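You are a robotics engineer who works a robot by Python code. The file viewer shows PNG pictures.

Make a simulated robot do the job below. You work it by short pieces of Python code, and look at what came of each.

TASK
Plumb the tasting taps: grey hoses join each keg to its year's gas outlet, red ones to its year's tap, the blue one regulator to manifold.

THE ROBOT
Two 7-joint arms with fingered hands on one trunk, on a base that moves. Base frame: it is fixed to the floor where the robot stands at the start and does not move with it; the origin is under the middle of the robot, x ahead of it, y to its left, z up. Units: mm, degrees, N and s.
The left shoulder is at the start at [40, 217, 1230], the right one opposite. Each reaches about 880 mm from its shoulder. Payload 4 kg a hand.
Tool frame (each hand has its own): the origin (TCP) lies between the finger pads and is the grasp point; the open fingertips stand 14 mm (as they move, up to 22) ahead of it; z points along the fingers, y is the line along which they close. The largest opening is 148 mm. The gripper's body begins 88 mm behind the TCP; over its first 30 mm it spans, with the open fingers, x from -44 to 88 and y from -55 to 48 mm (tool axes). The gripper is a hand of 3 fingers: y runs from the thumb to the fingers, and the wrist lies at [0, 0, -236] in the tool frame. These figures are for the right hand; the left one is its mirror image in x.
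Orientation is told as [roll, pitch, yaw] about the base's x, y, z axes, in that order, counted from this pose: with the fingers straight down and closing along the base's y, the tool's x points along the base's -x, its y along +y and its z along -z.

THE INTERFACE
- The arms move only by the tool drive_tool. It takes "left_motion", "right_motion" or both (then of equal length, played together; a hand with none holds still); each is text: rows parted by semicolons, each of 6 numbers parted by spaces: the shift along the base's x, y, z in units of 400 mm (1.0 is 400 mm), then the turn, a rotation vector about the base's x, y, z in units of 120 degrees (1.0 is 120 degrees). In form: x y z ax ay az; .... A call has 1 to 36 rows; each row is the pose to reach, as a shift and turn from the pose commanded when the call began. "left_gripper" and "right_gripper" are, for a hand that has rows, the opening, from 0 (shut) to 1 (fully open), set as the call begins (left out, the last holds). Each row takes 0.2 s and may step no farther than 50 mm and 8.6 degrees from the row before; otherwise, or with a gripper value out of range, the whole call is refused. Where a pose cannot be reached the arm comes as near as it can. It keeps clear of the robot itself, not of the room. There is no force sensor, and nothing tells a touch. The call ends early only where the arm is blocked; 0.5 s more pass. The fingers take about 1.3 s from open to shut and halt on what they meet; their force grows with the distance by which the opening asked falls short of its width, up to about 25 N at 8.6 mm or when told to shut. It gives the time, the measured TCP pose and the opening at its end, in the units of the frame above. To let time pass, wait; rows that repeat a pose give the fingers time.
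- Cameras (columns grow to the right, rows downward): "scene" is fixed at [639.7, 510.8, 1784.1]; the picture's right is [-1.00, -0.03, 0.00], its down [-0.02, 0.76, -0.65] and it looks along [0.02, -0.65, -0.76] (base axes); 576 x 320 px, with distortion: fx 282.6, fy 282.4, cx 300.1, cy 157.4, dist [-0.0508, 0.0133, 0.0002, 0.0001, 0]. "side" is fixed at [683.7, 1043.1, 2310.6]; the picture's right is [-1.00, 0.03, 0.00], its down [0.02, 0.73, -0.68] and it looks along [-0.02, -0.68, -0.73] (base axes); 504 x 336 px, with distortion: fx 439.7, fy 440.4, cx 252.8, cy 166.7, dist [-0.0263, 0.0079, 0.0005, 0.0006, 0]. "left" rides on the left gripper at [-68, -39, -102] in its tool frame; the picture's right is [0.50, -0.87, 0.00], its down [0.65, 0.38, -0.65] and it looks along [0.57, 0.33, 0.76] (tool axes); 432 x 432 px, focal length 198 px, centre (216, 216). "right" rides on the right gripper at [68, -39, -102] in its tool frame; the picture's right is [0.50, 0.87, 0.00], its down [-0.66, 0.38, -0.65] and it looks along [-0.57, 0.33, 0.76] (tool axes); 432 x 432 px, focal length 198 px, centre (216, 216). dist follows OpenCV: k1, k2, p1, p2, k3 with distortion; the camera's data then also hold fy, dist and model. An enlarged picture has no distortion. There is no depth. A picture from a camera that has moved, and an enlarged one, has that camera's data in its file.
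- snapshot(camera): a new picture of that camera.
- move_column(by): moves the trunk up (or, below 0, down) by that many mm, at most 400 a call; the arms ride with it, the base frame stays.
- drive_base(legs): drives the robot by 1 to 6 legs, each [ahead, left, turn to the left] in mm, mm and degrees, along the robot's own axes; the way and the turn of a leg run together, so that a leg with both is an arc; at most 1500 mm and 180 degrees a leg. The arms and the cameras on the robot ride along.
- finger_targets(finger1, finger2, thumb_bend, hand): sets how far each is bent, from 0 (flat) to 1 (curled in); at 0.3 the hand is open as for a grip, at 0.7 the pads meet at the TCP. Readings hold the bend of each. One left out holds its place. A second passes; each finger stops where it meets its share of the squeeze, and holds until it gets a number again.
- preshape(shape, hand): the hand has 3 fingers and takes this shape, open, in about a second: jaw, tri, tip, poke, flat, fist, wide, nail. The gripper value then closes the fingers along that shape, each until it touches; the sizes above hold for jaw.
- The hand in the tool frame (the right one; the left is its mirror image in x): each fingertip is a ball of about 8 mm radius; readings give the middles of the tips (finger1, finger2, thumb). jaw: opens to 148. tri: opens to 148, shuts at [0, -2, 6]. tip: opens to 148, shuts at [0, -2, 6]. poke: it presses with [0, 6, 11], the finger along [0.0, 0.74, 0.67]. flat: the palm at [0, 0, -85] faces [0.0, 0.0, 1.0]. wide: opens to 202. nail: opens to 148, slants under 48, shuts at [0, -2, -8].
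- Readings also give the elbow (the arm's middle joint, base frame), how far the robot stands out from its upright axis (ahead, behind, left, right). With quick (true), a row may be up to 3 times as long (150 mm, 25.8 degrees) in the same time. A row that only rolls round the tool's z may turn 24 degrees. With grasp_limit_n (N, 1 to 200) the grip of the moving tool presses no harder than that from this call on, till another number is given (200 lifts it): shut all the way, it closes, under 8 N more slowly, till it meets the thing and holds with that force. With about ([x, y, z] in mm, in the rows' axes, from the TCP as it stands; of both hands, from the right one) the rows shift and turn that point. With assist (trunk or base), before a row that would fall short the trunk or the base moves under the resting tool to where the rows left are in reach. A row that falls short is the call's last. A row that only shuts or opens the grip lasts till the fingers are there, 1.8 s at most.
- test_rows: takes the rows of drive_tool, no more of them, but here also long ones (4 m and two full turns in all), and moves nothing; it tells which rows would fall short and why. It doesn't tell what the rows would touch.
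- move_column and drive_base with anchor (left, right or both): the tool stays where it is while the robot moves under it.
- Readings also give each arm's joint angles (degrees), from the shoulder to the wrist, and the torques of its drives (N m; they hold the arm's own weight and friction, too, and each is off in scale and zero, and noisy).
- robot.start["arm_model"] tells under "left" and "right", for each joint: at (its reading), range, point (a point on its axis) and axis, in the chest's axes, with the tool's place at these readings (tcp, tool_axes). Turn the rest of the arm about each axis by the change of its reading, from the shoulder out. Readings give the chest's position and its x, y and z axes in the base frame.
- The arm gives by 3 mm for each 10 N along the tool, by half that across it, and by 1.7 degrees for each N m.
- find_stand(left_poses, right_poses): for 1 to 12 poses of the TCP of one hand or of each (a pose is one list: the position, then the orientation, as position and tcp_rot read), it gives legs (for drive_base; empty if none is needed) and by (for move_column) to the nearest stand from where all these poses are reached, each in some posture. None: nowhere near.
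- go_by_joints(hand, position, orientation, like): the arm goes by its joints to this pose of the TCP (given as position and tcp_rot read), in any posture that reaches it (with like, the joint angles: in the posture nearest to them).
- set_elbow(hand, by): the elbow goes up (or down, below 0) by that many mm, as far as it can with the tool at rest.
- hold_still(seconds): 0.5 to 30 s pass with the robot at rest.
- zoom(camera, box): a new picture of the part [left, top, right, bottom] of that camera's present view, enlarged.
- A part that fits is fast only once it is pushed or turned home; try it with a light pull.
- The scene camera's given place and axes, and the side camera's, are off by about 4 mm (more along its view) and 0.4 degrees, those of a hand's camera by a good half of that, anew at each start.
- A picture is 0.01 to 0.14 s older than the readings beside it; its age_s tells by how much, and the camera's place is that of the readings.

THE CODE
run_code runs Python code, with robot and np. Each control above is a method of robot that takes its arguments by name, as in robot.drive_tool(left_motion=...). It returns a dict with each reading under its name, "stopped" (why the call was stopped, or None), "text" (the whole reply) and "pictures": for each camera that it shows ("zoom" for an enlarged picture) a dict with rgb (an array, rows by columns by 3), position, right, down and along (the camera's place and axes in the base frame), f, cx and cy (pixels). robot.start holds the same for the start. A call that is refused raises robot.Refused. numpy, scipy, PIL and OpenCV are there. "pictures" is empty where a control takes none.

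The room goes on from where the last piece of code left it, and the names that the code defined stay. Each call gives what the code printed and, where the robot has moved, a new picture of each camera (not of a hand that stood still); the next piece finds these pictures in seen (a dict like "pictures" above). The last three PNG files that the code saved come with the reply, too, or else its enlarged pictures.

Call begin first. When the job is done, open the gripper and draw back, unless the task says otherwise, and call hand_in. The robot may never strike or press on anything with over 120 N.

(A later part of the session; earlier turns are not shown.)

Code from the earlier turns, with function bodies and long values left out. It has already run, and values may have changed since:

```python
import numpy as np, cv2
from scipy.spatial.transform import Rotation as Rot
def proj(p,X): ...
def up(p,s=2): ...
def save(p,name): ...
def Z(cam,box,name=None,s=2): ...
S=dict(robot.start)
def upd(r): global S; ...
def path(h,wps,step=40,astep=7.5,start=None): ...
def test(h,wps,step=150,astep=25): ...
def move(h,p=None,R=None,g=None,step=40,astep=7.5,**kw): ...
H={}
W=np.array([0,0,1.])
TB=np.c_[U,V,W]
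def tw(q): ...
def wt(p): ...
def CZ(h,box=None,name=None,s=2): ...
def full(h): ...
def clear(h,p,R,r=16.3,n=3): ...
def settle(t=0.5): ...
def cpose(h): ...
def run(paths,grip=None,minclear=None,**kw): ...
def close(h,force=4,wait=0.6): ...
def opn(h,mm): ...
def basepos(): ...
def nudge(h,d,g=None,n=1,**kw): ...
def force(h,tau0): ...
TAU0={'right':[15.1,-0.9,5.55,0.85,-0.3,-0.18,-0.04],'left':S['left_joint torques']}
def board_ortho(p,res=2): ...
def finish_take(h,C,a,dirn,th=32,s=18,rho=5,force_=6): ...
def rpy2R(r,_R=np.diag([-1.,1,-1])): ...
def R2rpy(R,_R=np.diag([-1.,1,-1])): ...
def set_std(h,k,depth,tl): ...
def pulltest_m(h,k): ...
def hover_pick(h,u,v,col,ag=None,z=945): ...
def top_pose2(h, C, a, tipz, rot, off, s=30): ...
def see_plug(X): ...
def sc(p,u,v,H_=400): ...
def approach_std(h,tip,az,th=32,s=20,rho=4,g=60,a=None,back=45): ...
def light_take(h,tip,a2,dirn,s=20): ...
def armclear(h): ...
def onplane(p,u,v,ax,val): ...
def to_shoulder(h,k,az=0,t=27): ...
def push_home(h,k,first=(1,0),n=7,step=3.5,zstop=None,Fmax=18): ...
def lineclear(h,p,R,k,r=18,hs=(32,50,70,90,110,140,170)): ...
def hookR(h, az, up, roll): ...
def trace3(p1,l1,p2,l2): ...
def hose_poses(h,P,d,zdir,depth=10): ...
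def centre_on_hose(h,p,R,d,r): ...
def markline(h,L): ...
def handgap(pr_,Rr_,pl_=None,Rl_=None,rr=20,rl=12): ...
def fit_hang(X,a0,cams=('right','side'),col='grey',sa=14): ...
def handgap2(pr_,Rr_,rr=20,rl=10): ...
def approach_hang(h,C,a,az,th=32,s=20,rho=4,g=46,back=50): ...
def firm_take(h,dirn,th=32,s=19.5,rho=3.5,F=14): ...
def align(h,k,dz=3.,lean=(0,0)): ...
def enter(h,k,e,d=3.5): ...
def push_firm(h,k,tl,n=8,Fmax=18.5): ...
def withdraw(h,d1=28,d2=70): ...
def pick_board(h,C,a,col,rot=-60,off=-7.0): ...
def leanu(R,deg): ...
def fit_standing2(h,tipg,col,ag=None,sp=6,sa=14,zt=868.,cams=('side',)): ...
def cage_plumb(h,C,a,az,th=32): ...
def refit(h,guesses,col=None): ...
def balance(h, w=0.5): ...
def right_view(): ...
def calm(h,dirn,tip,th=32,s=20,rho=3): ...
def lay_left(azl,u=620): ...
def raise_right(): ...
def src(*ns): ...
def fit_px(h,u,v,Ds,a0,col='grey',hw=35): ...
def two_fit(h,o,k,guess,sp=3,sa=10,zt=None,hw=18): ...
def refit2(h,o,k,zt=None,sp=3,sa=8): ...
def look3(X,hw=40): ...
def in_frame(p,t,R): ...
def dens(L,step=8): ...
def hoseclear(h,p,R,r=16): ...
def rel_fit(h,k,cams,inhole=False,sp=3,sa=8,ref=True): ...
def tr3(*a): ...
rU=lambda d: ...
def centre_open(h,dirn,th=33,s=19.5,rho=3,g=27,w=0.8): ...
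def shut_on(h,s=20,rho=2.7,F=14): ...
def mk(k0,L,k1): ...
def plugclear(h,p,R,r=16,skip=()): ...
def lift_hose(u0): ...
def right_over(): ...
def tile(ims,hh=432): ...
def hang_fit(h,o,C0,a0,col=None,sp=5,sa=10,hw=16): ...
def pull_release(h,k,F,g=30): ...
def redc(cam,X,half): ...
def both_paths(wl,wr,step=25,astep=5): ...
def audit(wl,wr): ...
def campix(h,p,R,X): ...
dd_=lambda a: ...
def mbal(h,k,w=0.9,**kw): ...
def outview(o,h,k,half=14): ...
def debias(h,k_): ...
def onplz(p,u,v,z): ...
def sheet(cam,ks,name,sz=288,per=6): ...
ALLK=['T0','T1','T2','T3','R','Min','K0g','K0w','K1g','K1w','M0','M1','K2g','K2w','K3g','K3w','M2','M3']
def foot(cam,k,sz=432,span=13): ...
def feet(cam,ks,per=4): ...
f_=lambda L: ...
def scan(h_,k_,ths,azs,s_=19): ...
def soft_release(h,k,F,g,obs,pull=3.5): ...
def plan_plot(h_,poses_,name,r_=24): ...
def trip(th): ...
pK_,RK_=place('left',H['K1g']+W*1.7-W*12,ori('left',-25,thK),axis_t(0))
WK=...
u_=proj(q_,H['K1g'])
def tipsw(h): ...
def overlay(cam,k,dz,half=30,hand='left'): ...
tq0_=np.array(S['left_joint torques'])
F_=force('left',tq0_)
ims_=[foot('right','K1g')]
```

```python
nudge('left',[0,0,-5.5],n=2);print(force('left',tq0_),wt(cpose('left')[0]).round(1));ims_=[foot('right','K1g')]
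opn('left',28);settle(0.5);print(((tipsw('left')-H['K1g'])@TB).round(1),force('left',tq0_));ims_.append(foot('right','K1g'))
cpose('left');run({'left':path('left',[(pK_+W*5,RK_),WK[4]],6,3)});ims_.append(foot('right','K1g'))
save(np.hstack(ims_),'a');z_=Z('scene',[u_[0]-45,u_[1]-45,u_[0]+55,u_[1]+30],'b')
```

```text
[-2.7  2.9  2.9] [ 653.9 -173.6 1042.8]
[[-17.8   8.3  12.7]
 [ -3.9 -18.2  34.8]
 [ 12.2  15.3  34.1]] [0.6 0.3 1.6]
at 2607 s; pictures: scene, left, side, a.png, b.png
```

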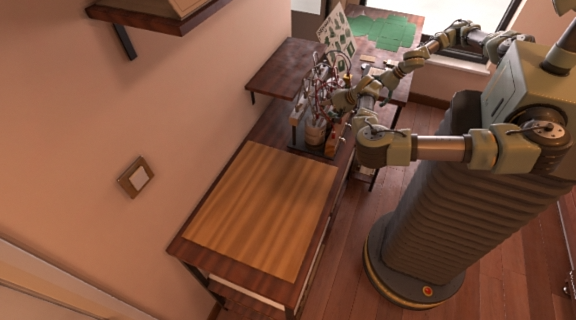

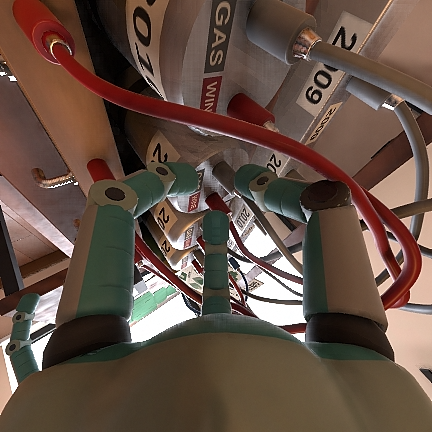

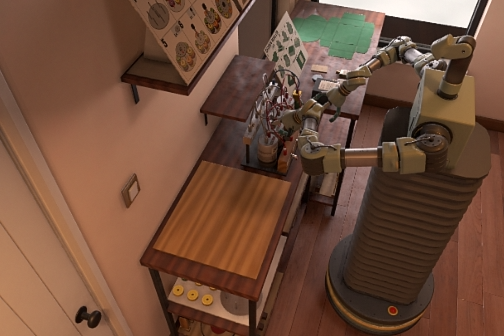

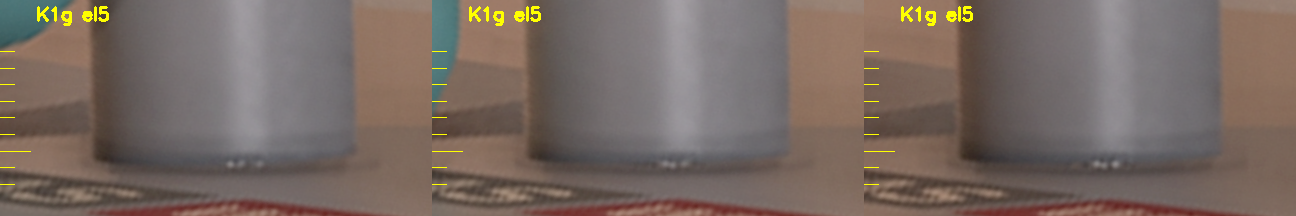

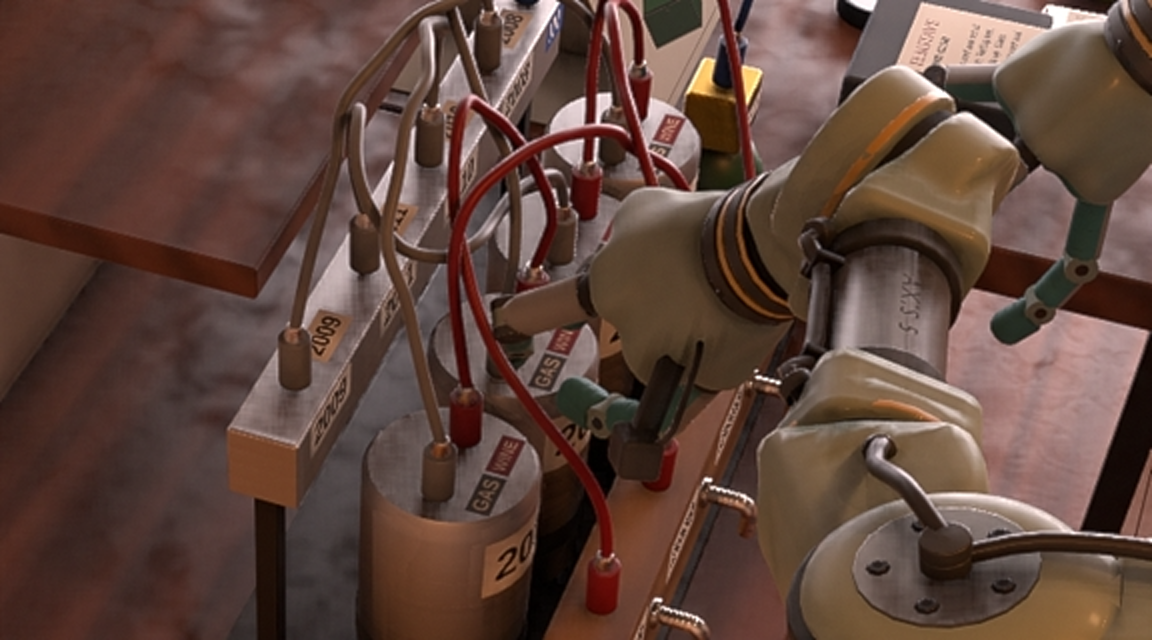

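```python
run({'left':path('left',[WK[3],WK[2]],10,4)});settle(1.0)
save(feet('right',['K1g','K2g','K0g','K1w','K0w','K2w','K3g','K3w','M0','M1','M2','M3']),'a');z_=Z('scene',[u_[0]-45,u_[1]-55,u_[0]+55,u_[1]+30],'b')
```

```text
at 2611 s; pictures: scene, left, side, a.png, b.png
```

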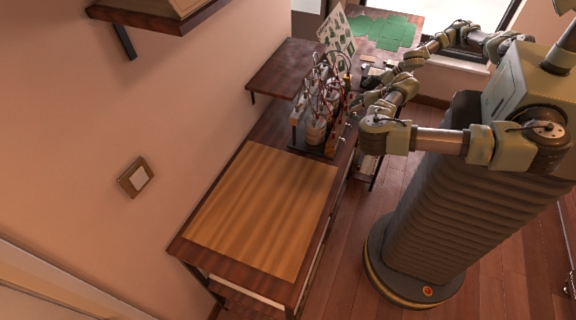

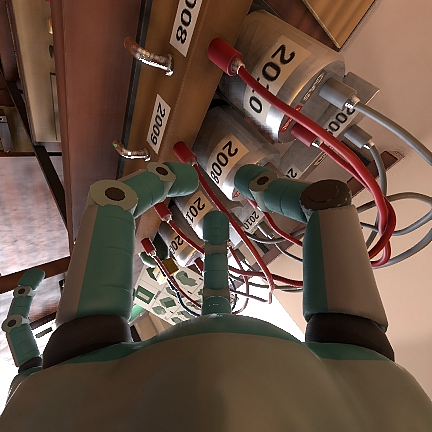

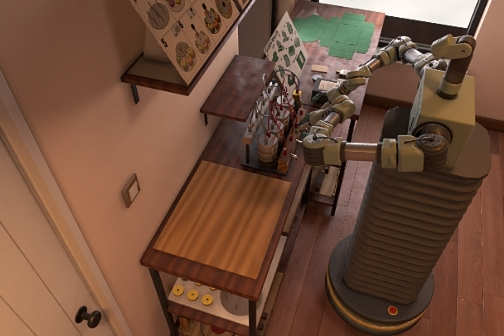

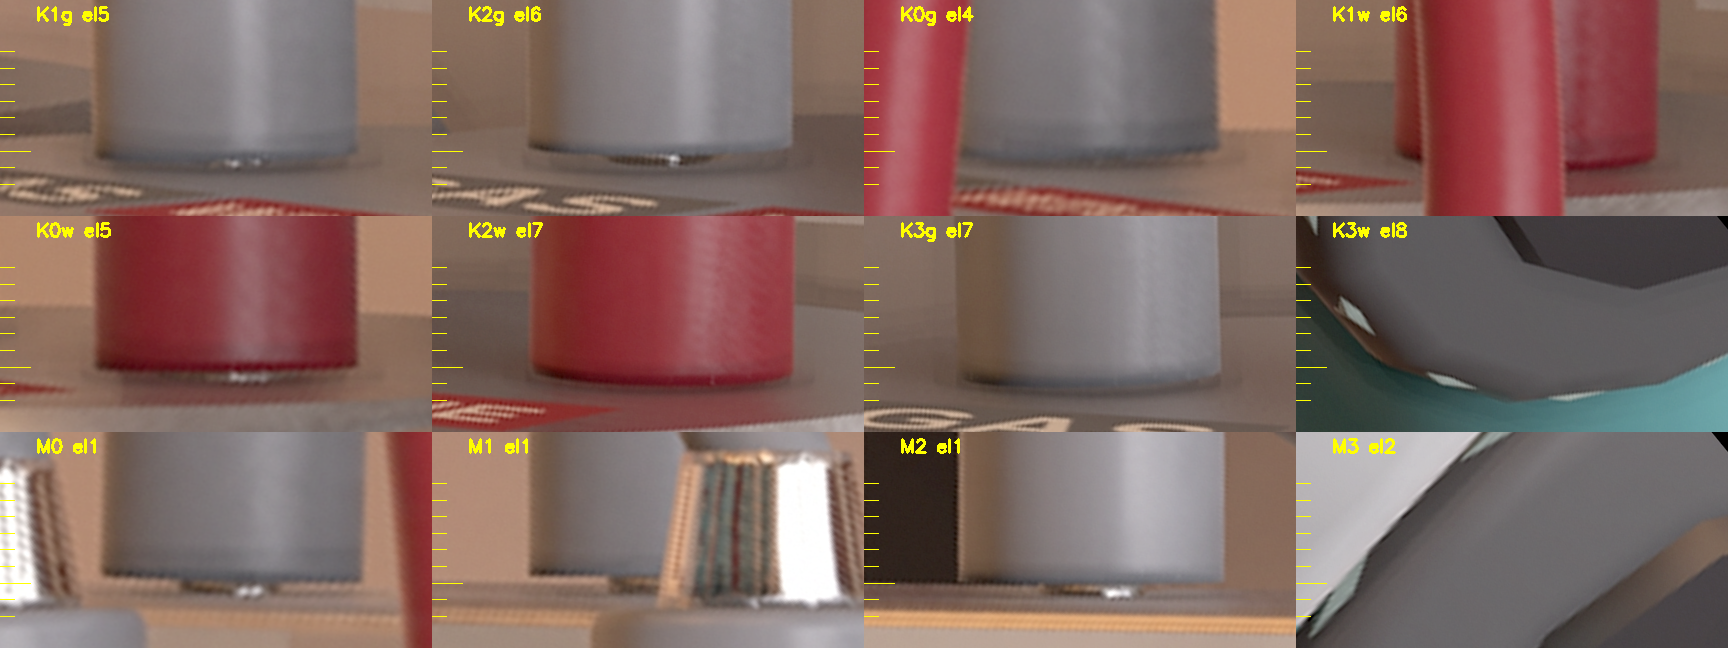

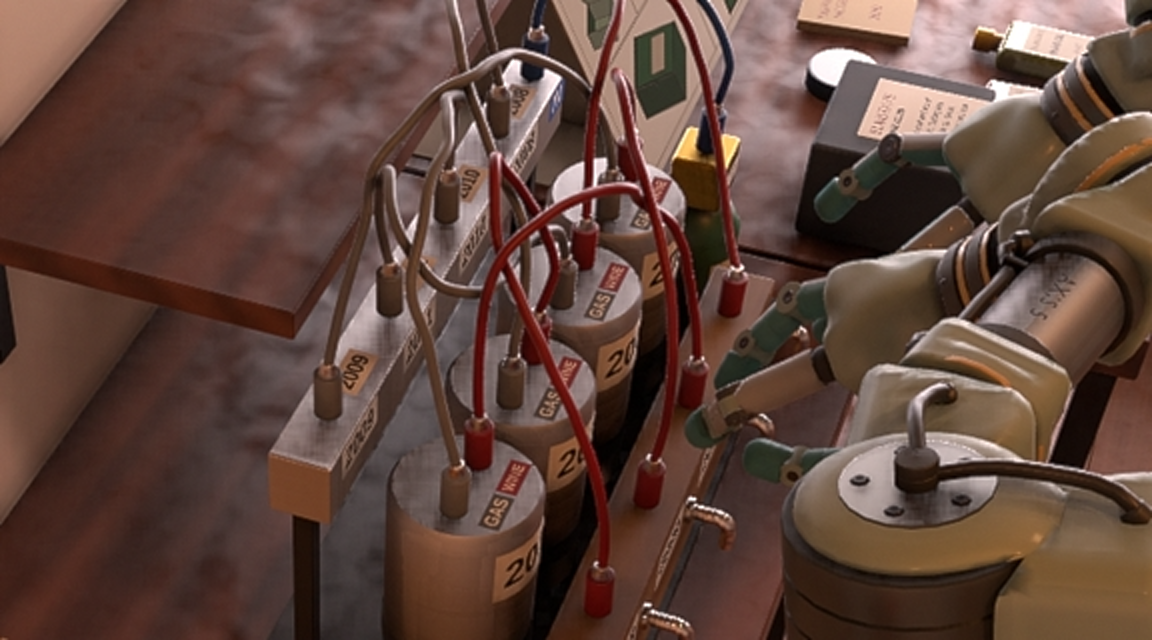

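```python
run({'left':path('left',[(tw([490,-140,1070]),None),(tw([480,-60,1150]),None)])});print(S['left_joint angles'])
t_,R_=cpose('right')
for q_,yaw in (([440,-385,985],0),([440,-385,985],-10),([440,-385,985],10),([440,-350,985],0),([440,-420,985],0)):
    R1=Rot.from_rotvec([0,0,yaw],degrees=True).as_matrix()@R_;p1=tw(q_)-W*85
    print(q_,yaw,[campix('right',p1,R1,H[k])[0].round().tolist() for k in ('T0','T1','T2','T3')],campix('right',p1,R1,H['T0'])[1].round(),clear('right',p1,R1,r=70,n=2),test('right',[(tw(q_),R1)])[:70].replace('\n',' '))
print(campix('right',t_,R_,H['Min']))
```

```text
[91.6, 21.7, -92.4, 136.4, 93.8, -125.6, 30.2]
[440, -385, 985] 0 [[197.0, 303.0], [173.0, 286.0], [136.0, 261.0], [73.0, 217.0]] [ 368. -473.  960.] [('taps', 28.6), ('table', 46.1)] right hand would fall short: row 1 (row 1: joint 5 at its end (1 is at
[440, -385, 985] -10 [[222.0, 318.0], [195.0, 299.0], [156.0, 273.0], [94.0, 231.0]] [ 353. -459.  960.] [('taps', 40.3), ('table', 49.2)] right hand would fall short: row 1 (row 1: joint 5 at its end (1 is at
[440, -385, 985] 10 [[173.0, 289.0], [152.0, 273.0], [116.0, 248.0], [49.0, 200.0]] [ 384. -484.  960.] [('taps', 18.4), ('table', 44.7)] every row is in reach right fingertips at the last pose, as now bent (
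[440, -350, 985] 0 [[189.0, 298.0], [161.0, 278.0], [117.0, 247.0], [36.0, 191.0]] [ 368. -438.  960.] [('taps', 26.5), ('table', 46.1)] right hand would fall short: row 1 (row 1: joint 5 at its end (1 is at
[440, -420, 985] 0 [[204.0, 308.0], [183.0, 293.0], [152.0, 272.0], [101.0, 236.0]] [ 368. -508.  960.] [('table', 46.1), ('taps', 50.4)] every row is in reach right fingertips at the last pose, as now bent (
(array([-37.06259264, 159.41905755]), array([ 419.25947012, -473.46908548, 1043.06175352]), np.float64(322.72458840394467))
at 2613 s; pictures: scene, left, side
```

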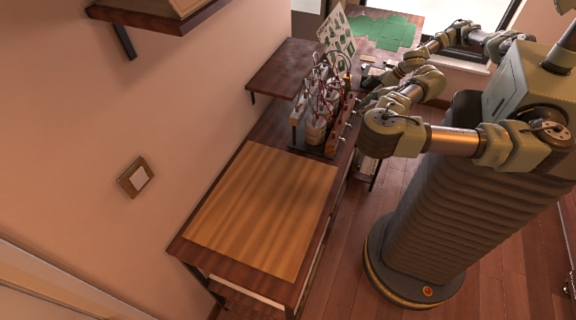

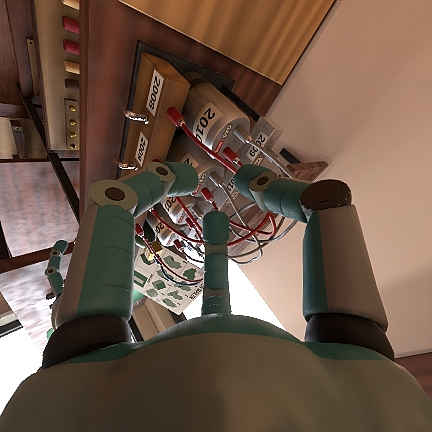

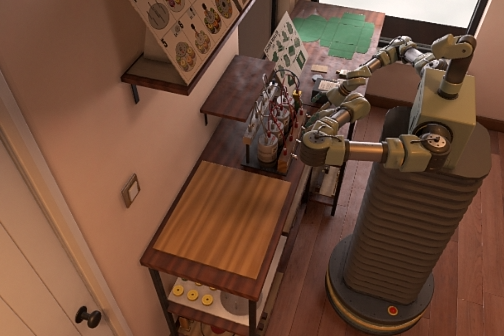

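```python
t_,R_=cpose('right')
for roll in (0,20,40,60):
  for dz in (0,15):
    R1=R_@Rot.from_rotvec([0,0,roll],degrees=True).as_matrix();p1=tw([450,-430,985+dz])
    print(roll,dz,[campix('right',p1,R1,H[k])[0].round().tolist() for k in ('Min','M3','R','K3w')],campix('right',p1,R1,H['T0'])[1].round(),clear('right',p1,R1,r=70,n=1),test('right',[(p1,R1)])[:70].replace('\n',' '))
```

```text
0 0 [[5.0, 186.0], [55.0, 218.0], [46.0, 164.0], [79.0, 206.0]] [ 378. -518. 1045.] [('taps', 76.0)] every row is in reach right fingertips at the last pose, as now bent (
0 15 [[16.0, 178.0], [63.0, 210.0], [59.0, 154.0], [88.0, 197.0]] [ 378. -518. 1060.] [('taps', 88.3)] every row is in reach right fingertips at the last pose, as now bent (
20 0 [[67.0, 234.0], [109.0, 250.0], [84.0, 209.0], [121.0, 236.0]] [ 357. -504. 1033.] [('taps', 75.2)] every row is in reach right fingertips at the last pose, as now bent (
20 15 [[73.0, 226.0], [114.0, 243.0], [91.0, 198.0], [126.0, 226.0]] [ 357. -504. 1048.] [('taps', 89.2)] every row is in reach right fingertips at the last pose, as now bent (
40 0 [[122.0, 262.0], [159.0, 268.0], [124.0, 237.0], [162.0, 253.0]] [ 341. -484. 1027.] [('taps', 76.6)] every row is in reach right fingertips at the last pose, as now bent (
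40 15 [[124.0, 254.0], [161.0, 260.0], [127.0, 226.0], [165.0, 244.0]] [ 341. -484. 1042.] [('taps', 91.3)] every row is in reach right fingertips at the last pose, as now bent (
60 0 [[172.0, 276.0], [207.0, 275.0], [163.0, 254.0], [203.0, 260.0]] [ 331. -458. 1025.] [('taps', 76.8)] every row is in reach right fingertips at the last pose, as now bent (
60 15 [[172.0, 268.0], [206.0, 267.0], [163.0, 244.0], [203.0, 251.0]] [ 331. -458. 1040.] [('taps', 91.7)] every row is in reach right fingertips at the last pose, as now bent (
at 2613 s; pictures: scene, side
```

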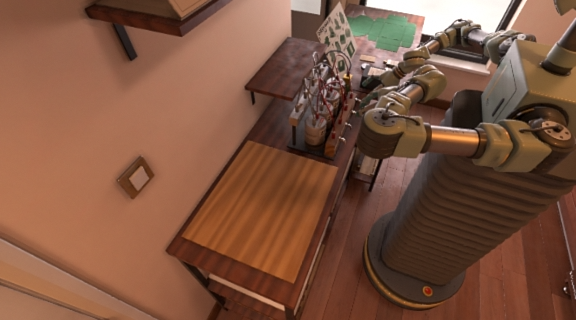

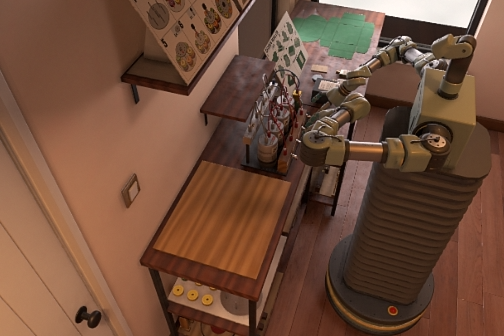

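```python
R1=R_@Rot.from_rotvec([0,0,40],degrees=True).as_matrix()
run({'right':path('right',[(tw([450,-430,1002]),None),(None,R1)])});settle(0.5)
save(feet('right',['Min','M3','R','K3w']),'a')
R2=R_@Rot.from_rotvec([0,0,30],degrees=True).as_matrix();p2=tw([435,-430,990])
print([campix('right',p2-W*70,R2,H[k])[0].round().tolist() for k in ('T0','T1','T2','T3')],campix('right',p2-W*70,R2,H['T0'])[1].round(),clear('right',p2-W*70,R2,r=70,n=2))
for roll in (0,10,20):
    R2=R_@Rot.from_rotvec([0,0,roll],degrees=True).as_matrix()
    print([campix('right',p2-W*70,R2,H[k])[0].round().tolist() for k in ('T0','T1','T2','T3')],campix('right',p2-W*70,R2,H['T0'])[1].round(),clear('right',p2-W*70,R2,r=70,n=2))
```

```text
[[291.0, 291.0], [262.0, 281.0], [224.0, 269.0], [171.0, 252.0]] [ 333. -495.  964.] [('taps', 34.9), ('table', 60.4)]
[[208.0, 299.0], [189.0, 284.0], [162.0, 262.0], [118.0, 226.0]] [ 363. -518.  980.] [('taps', 58.4), ('table', 66.7)]
[[236.0, 299.0], [214.0, 285.0], [183.0, 266.0], [136.0, 237.0]] [ 352. -512.  974.] [('taps', 49.2), ('table', 62.9)]
[[263.0, 296.0], [238.0, 284.0], [204.0, 268.0], [153.0, 245.0]] [ 342. -504.  968.] [('taps', 41.3), ('table', 60.6)]
at 2615 s; pictures: scene, right, side, a.png
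```

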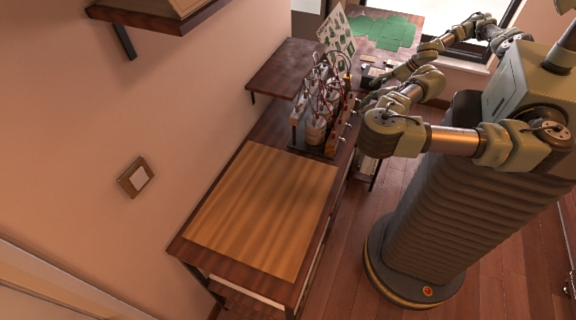

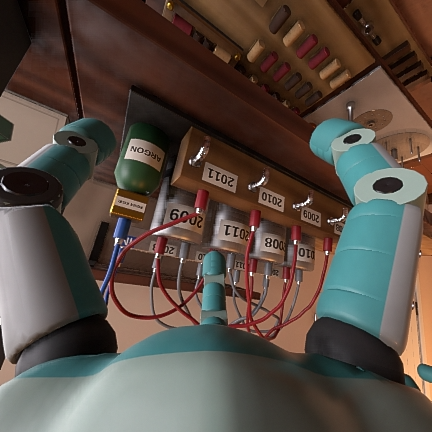

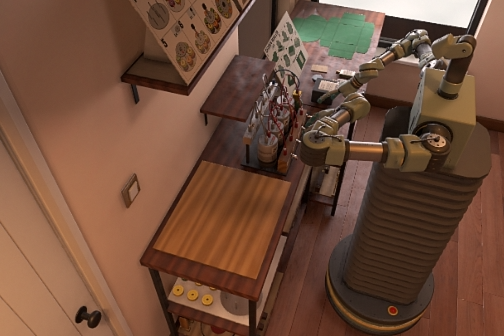

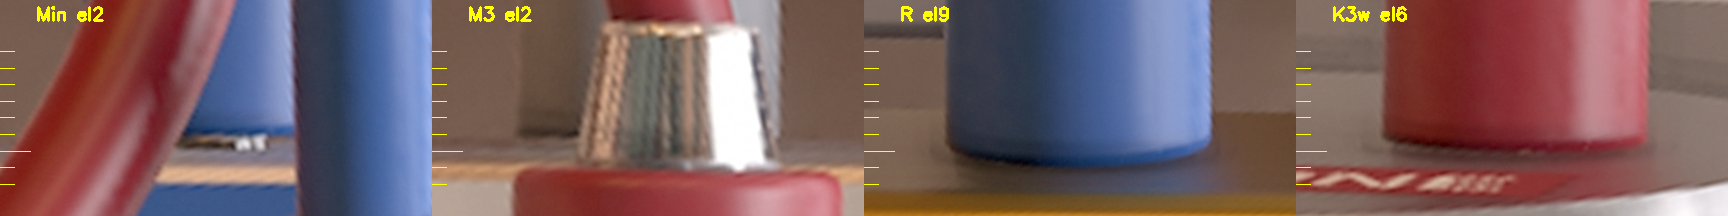

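```python
R2=R_@Rot.from_rotvec([0,0,37],degrees=True).as_matrix();p2=tw([425,-430,990])
print(clear('right',p2-W*65,R2,r=70,n=3),clear('left',cpose('left')[0]-W*65,cpose('left')[1],r=22,n=2),hoseclear('left',cpose('left')[0]-W*65,cpose('left')[1],22))
move('right',p2,R2);upd(robot.move_column(by=-65));settle(0.5)
save(feet('right',['T0','T1','T2','T3']),'a');save(up(full('right'),2),'b')
```

```text
[('taps', 42.4), ('table2', 69.2), ('table', 72.5)] [('taps', 143.0), ('keg0', 143.6)] {'B': 389, 'RB': 98, 'K3M0': 234, 'M3K1': 180, 'M2K0': 164, 'M1K2': 172, 'RC': 277, 'RA': 149, 'RD': 147}
at 2618 s; pictures: scene, right, left, side, a.png, b.png
```

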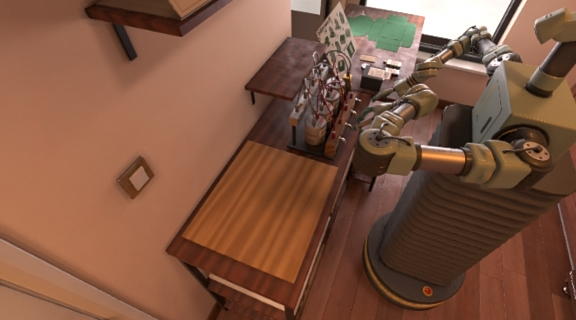

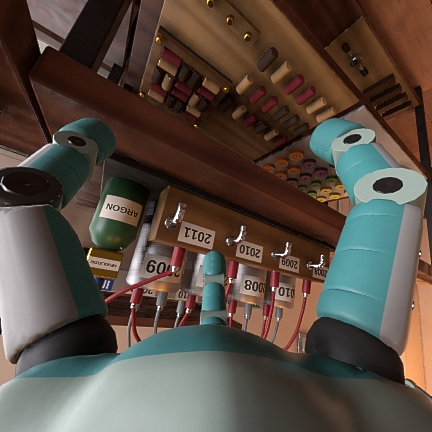

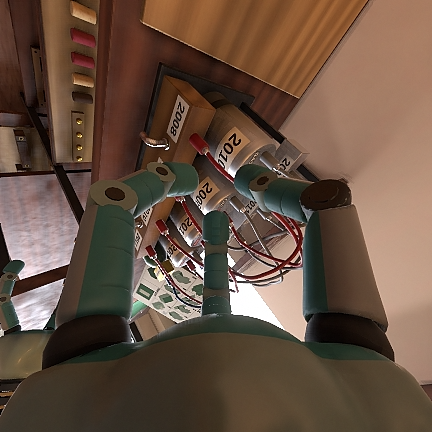

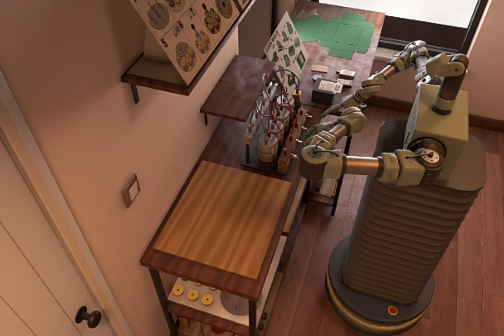

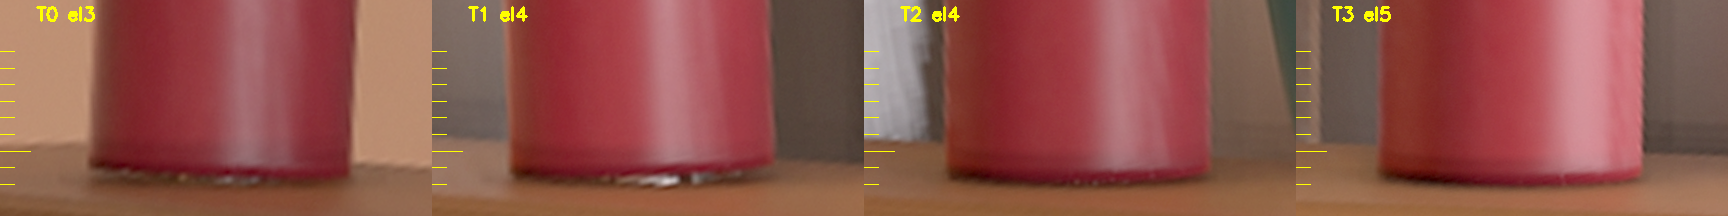

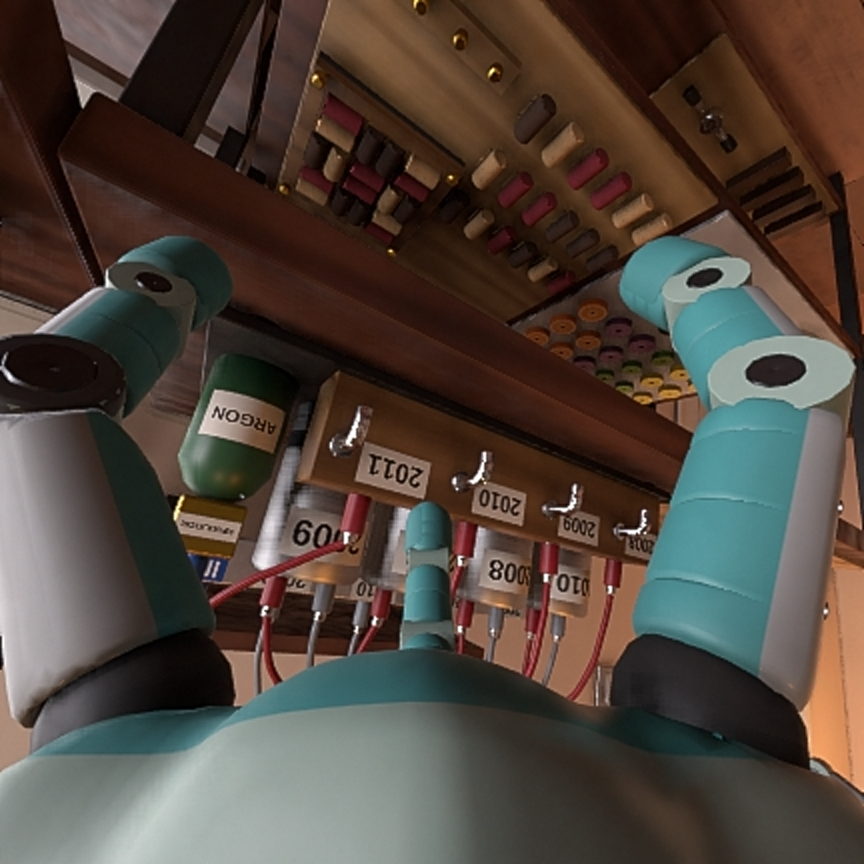

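```python
upd(robot.move_column(by=65));upd(robot.drive_base(legs=[[-70,0,0]]));print(S['stopped'],basepos())
opn('left',148);opn('right',148);settle(10)
for h_ in ('left','right'):
    p_,R_=cpose(h_);print(h_,wt(p_).round(),S[h_+'_finger_gap'],clear(h_,p_,R_,r=82,n=2),min(hoseclear(h_,p_,R_,82).values()))
z_=Z('scene',[u_[0]-55,u_[1]-70,u_[0]+60,u_[1]+35],'a')
sheet('right',ALLK,'b')
f0_=full('right');c_=proj(f0_,tw([640,-280,1030]));q_=CZ('right',[c_[0]-125,c_[1]-125,c_[0]+125,c_[1]+125],None,s=2);save(np.ascontiguousarray(q_['rgb'][::-1,::-1]),'c')
```

```text
None (array([ -55.18666051, -102.93474876]), -20.4)
left [ 409.  -60. 1149.] 146.9 [('taps', 227.4), ('keg0', 236.9)] 174
right [ 354. -430.  990.] 148.0 [('box2', 115.0), ('table2', 117.1)] 164
at 2634 s; pictures: scene, right, left, side, a.png, b.png, c.png
```

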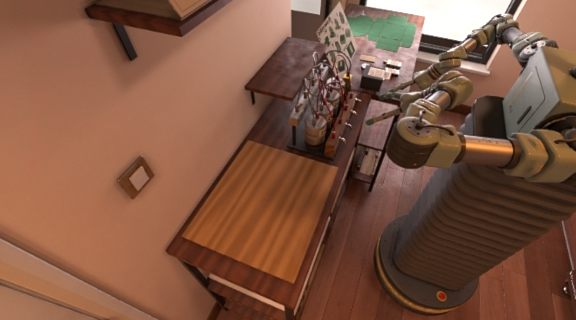

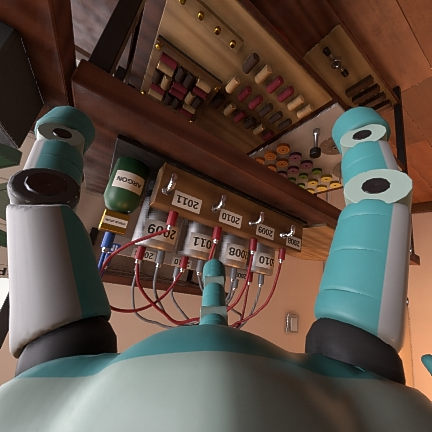

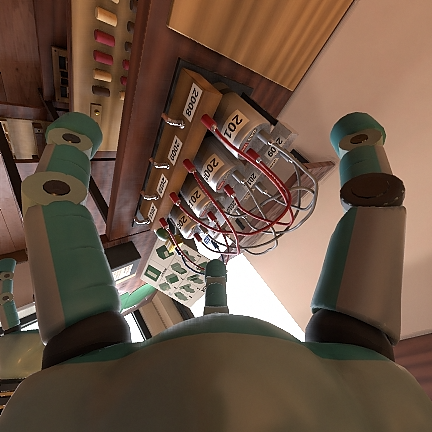

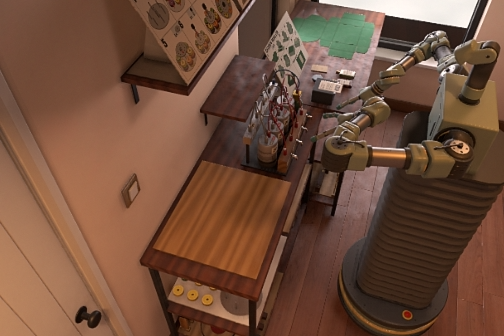

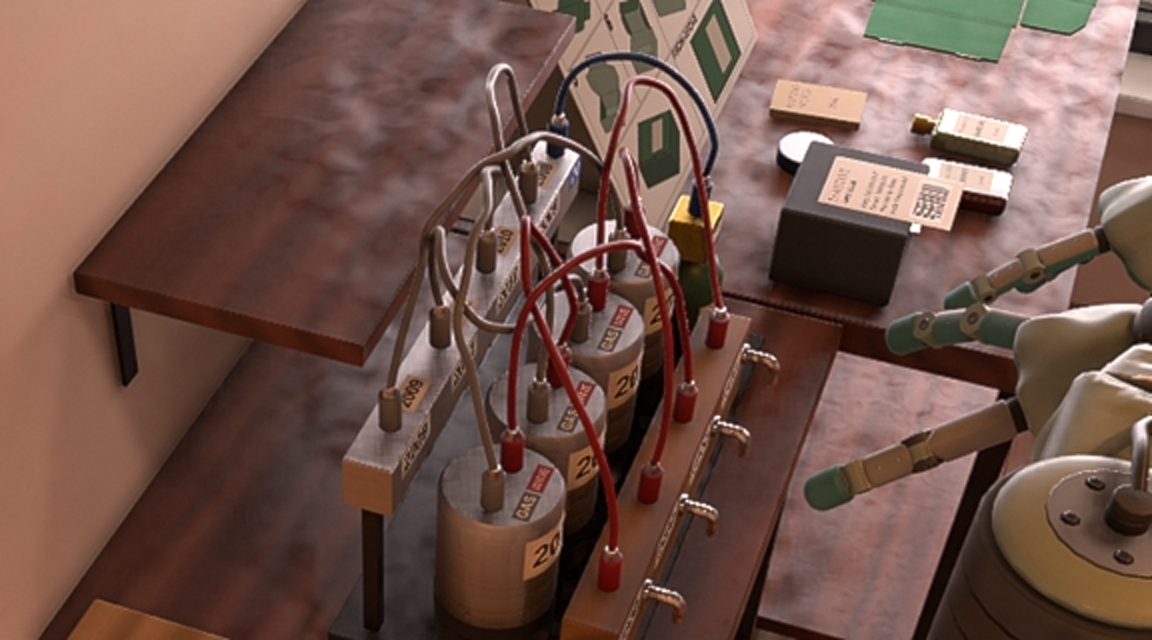

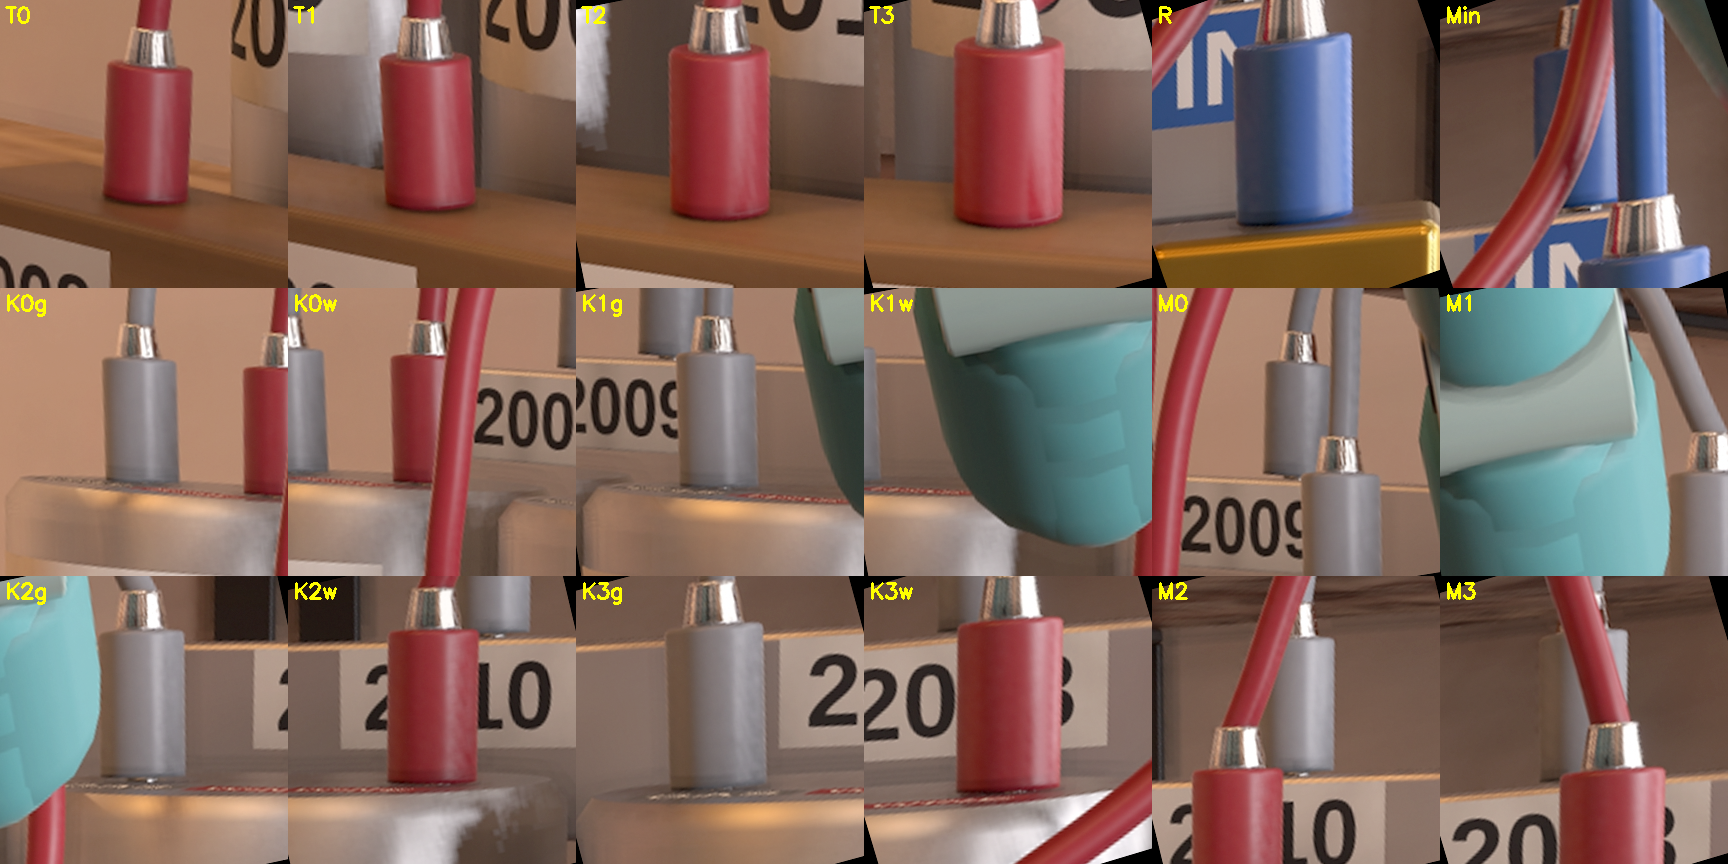

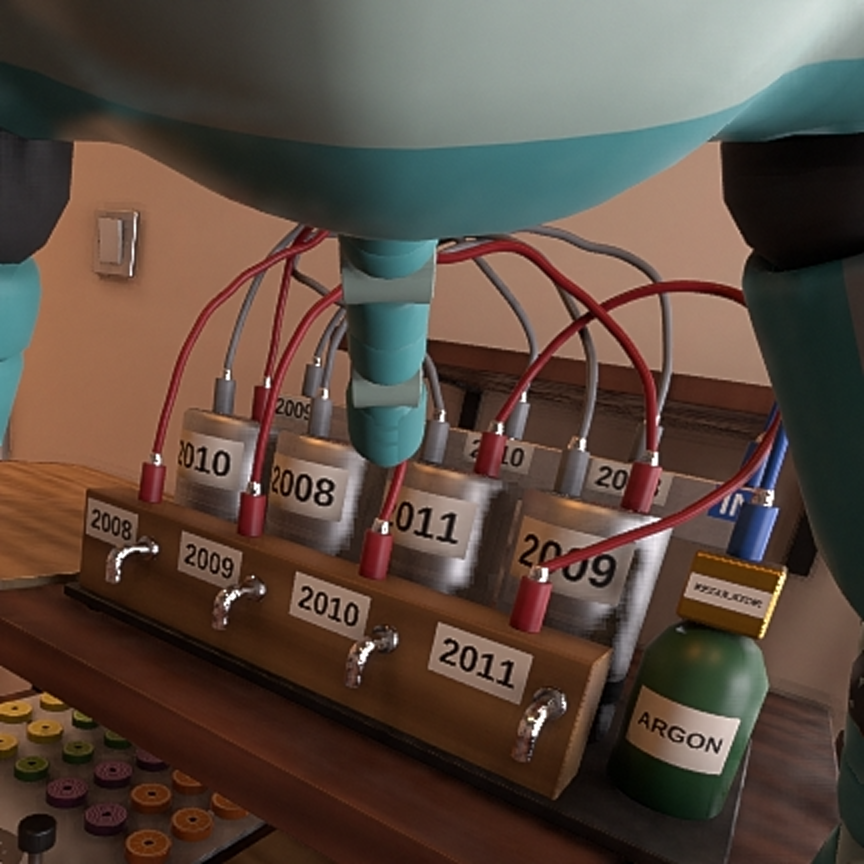

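Request:
hand_in()

```text
Handed in.
```

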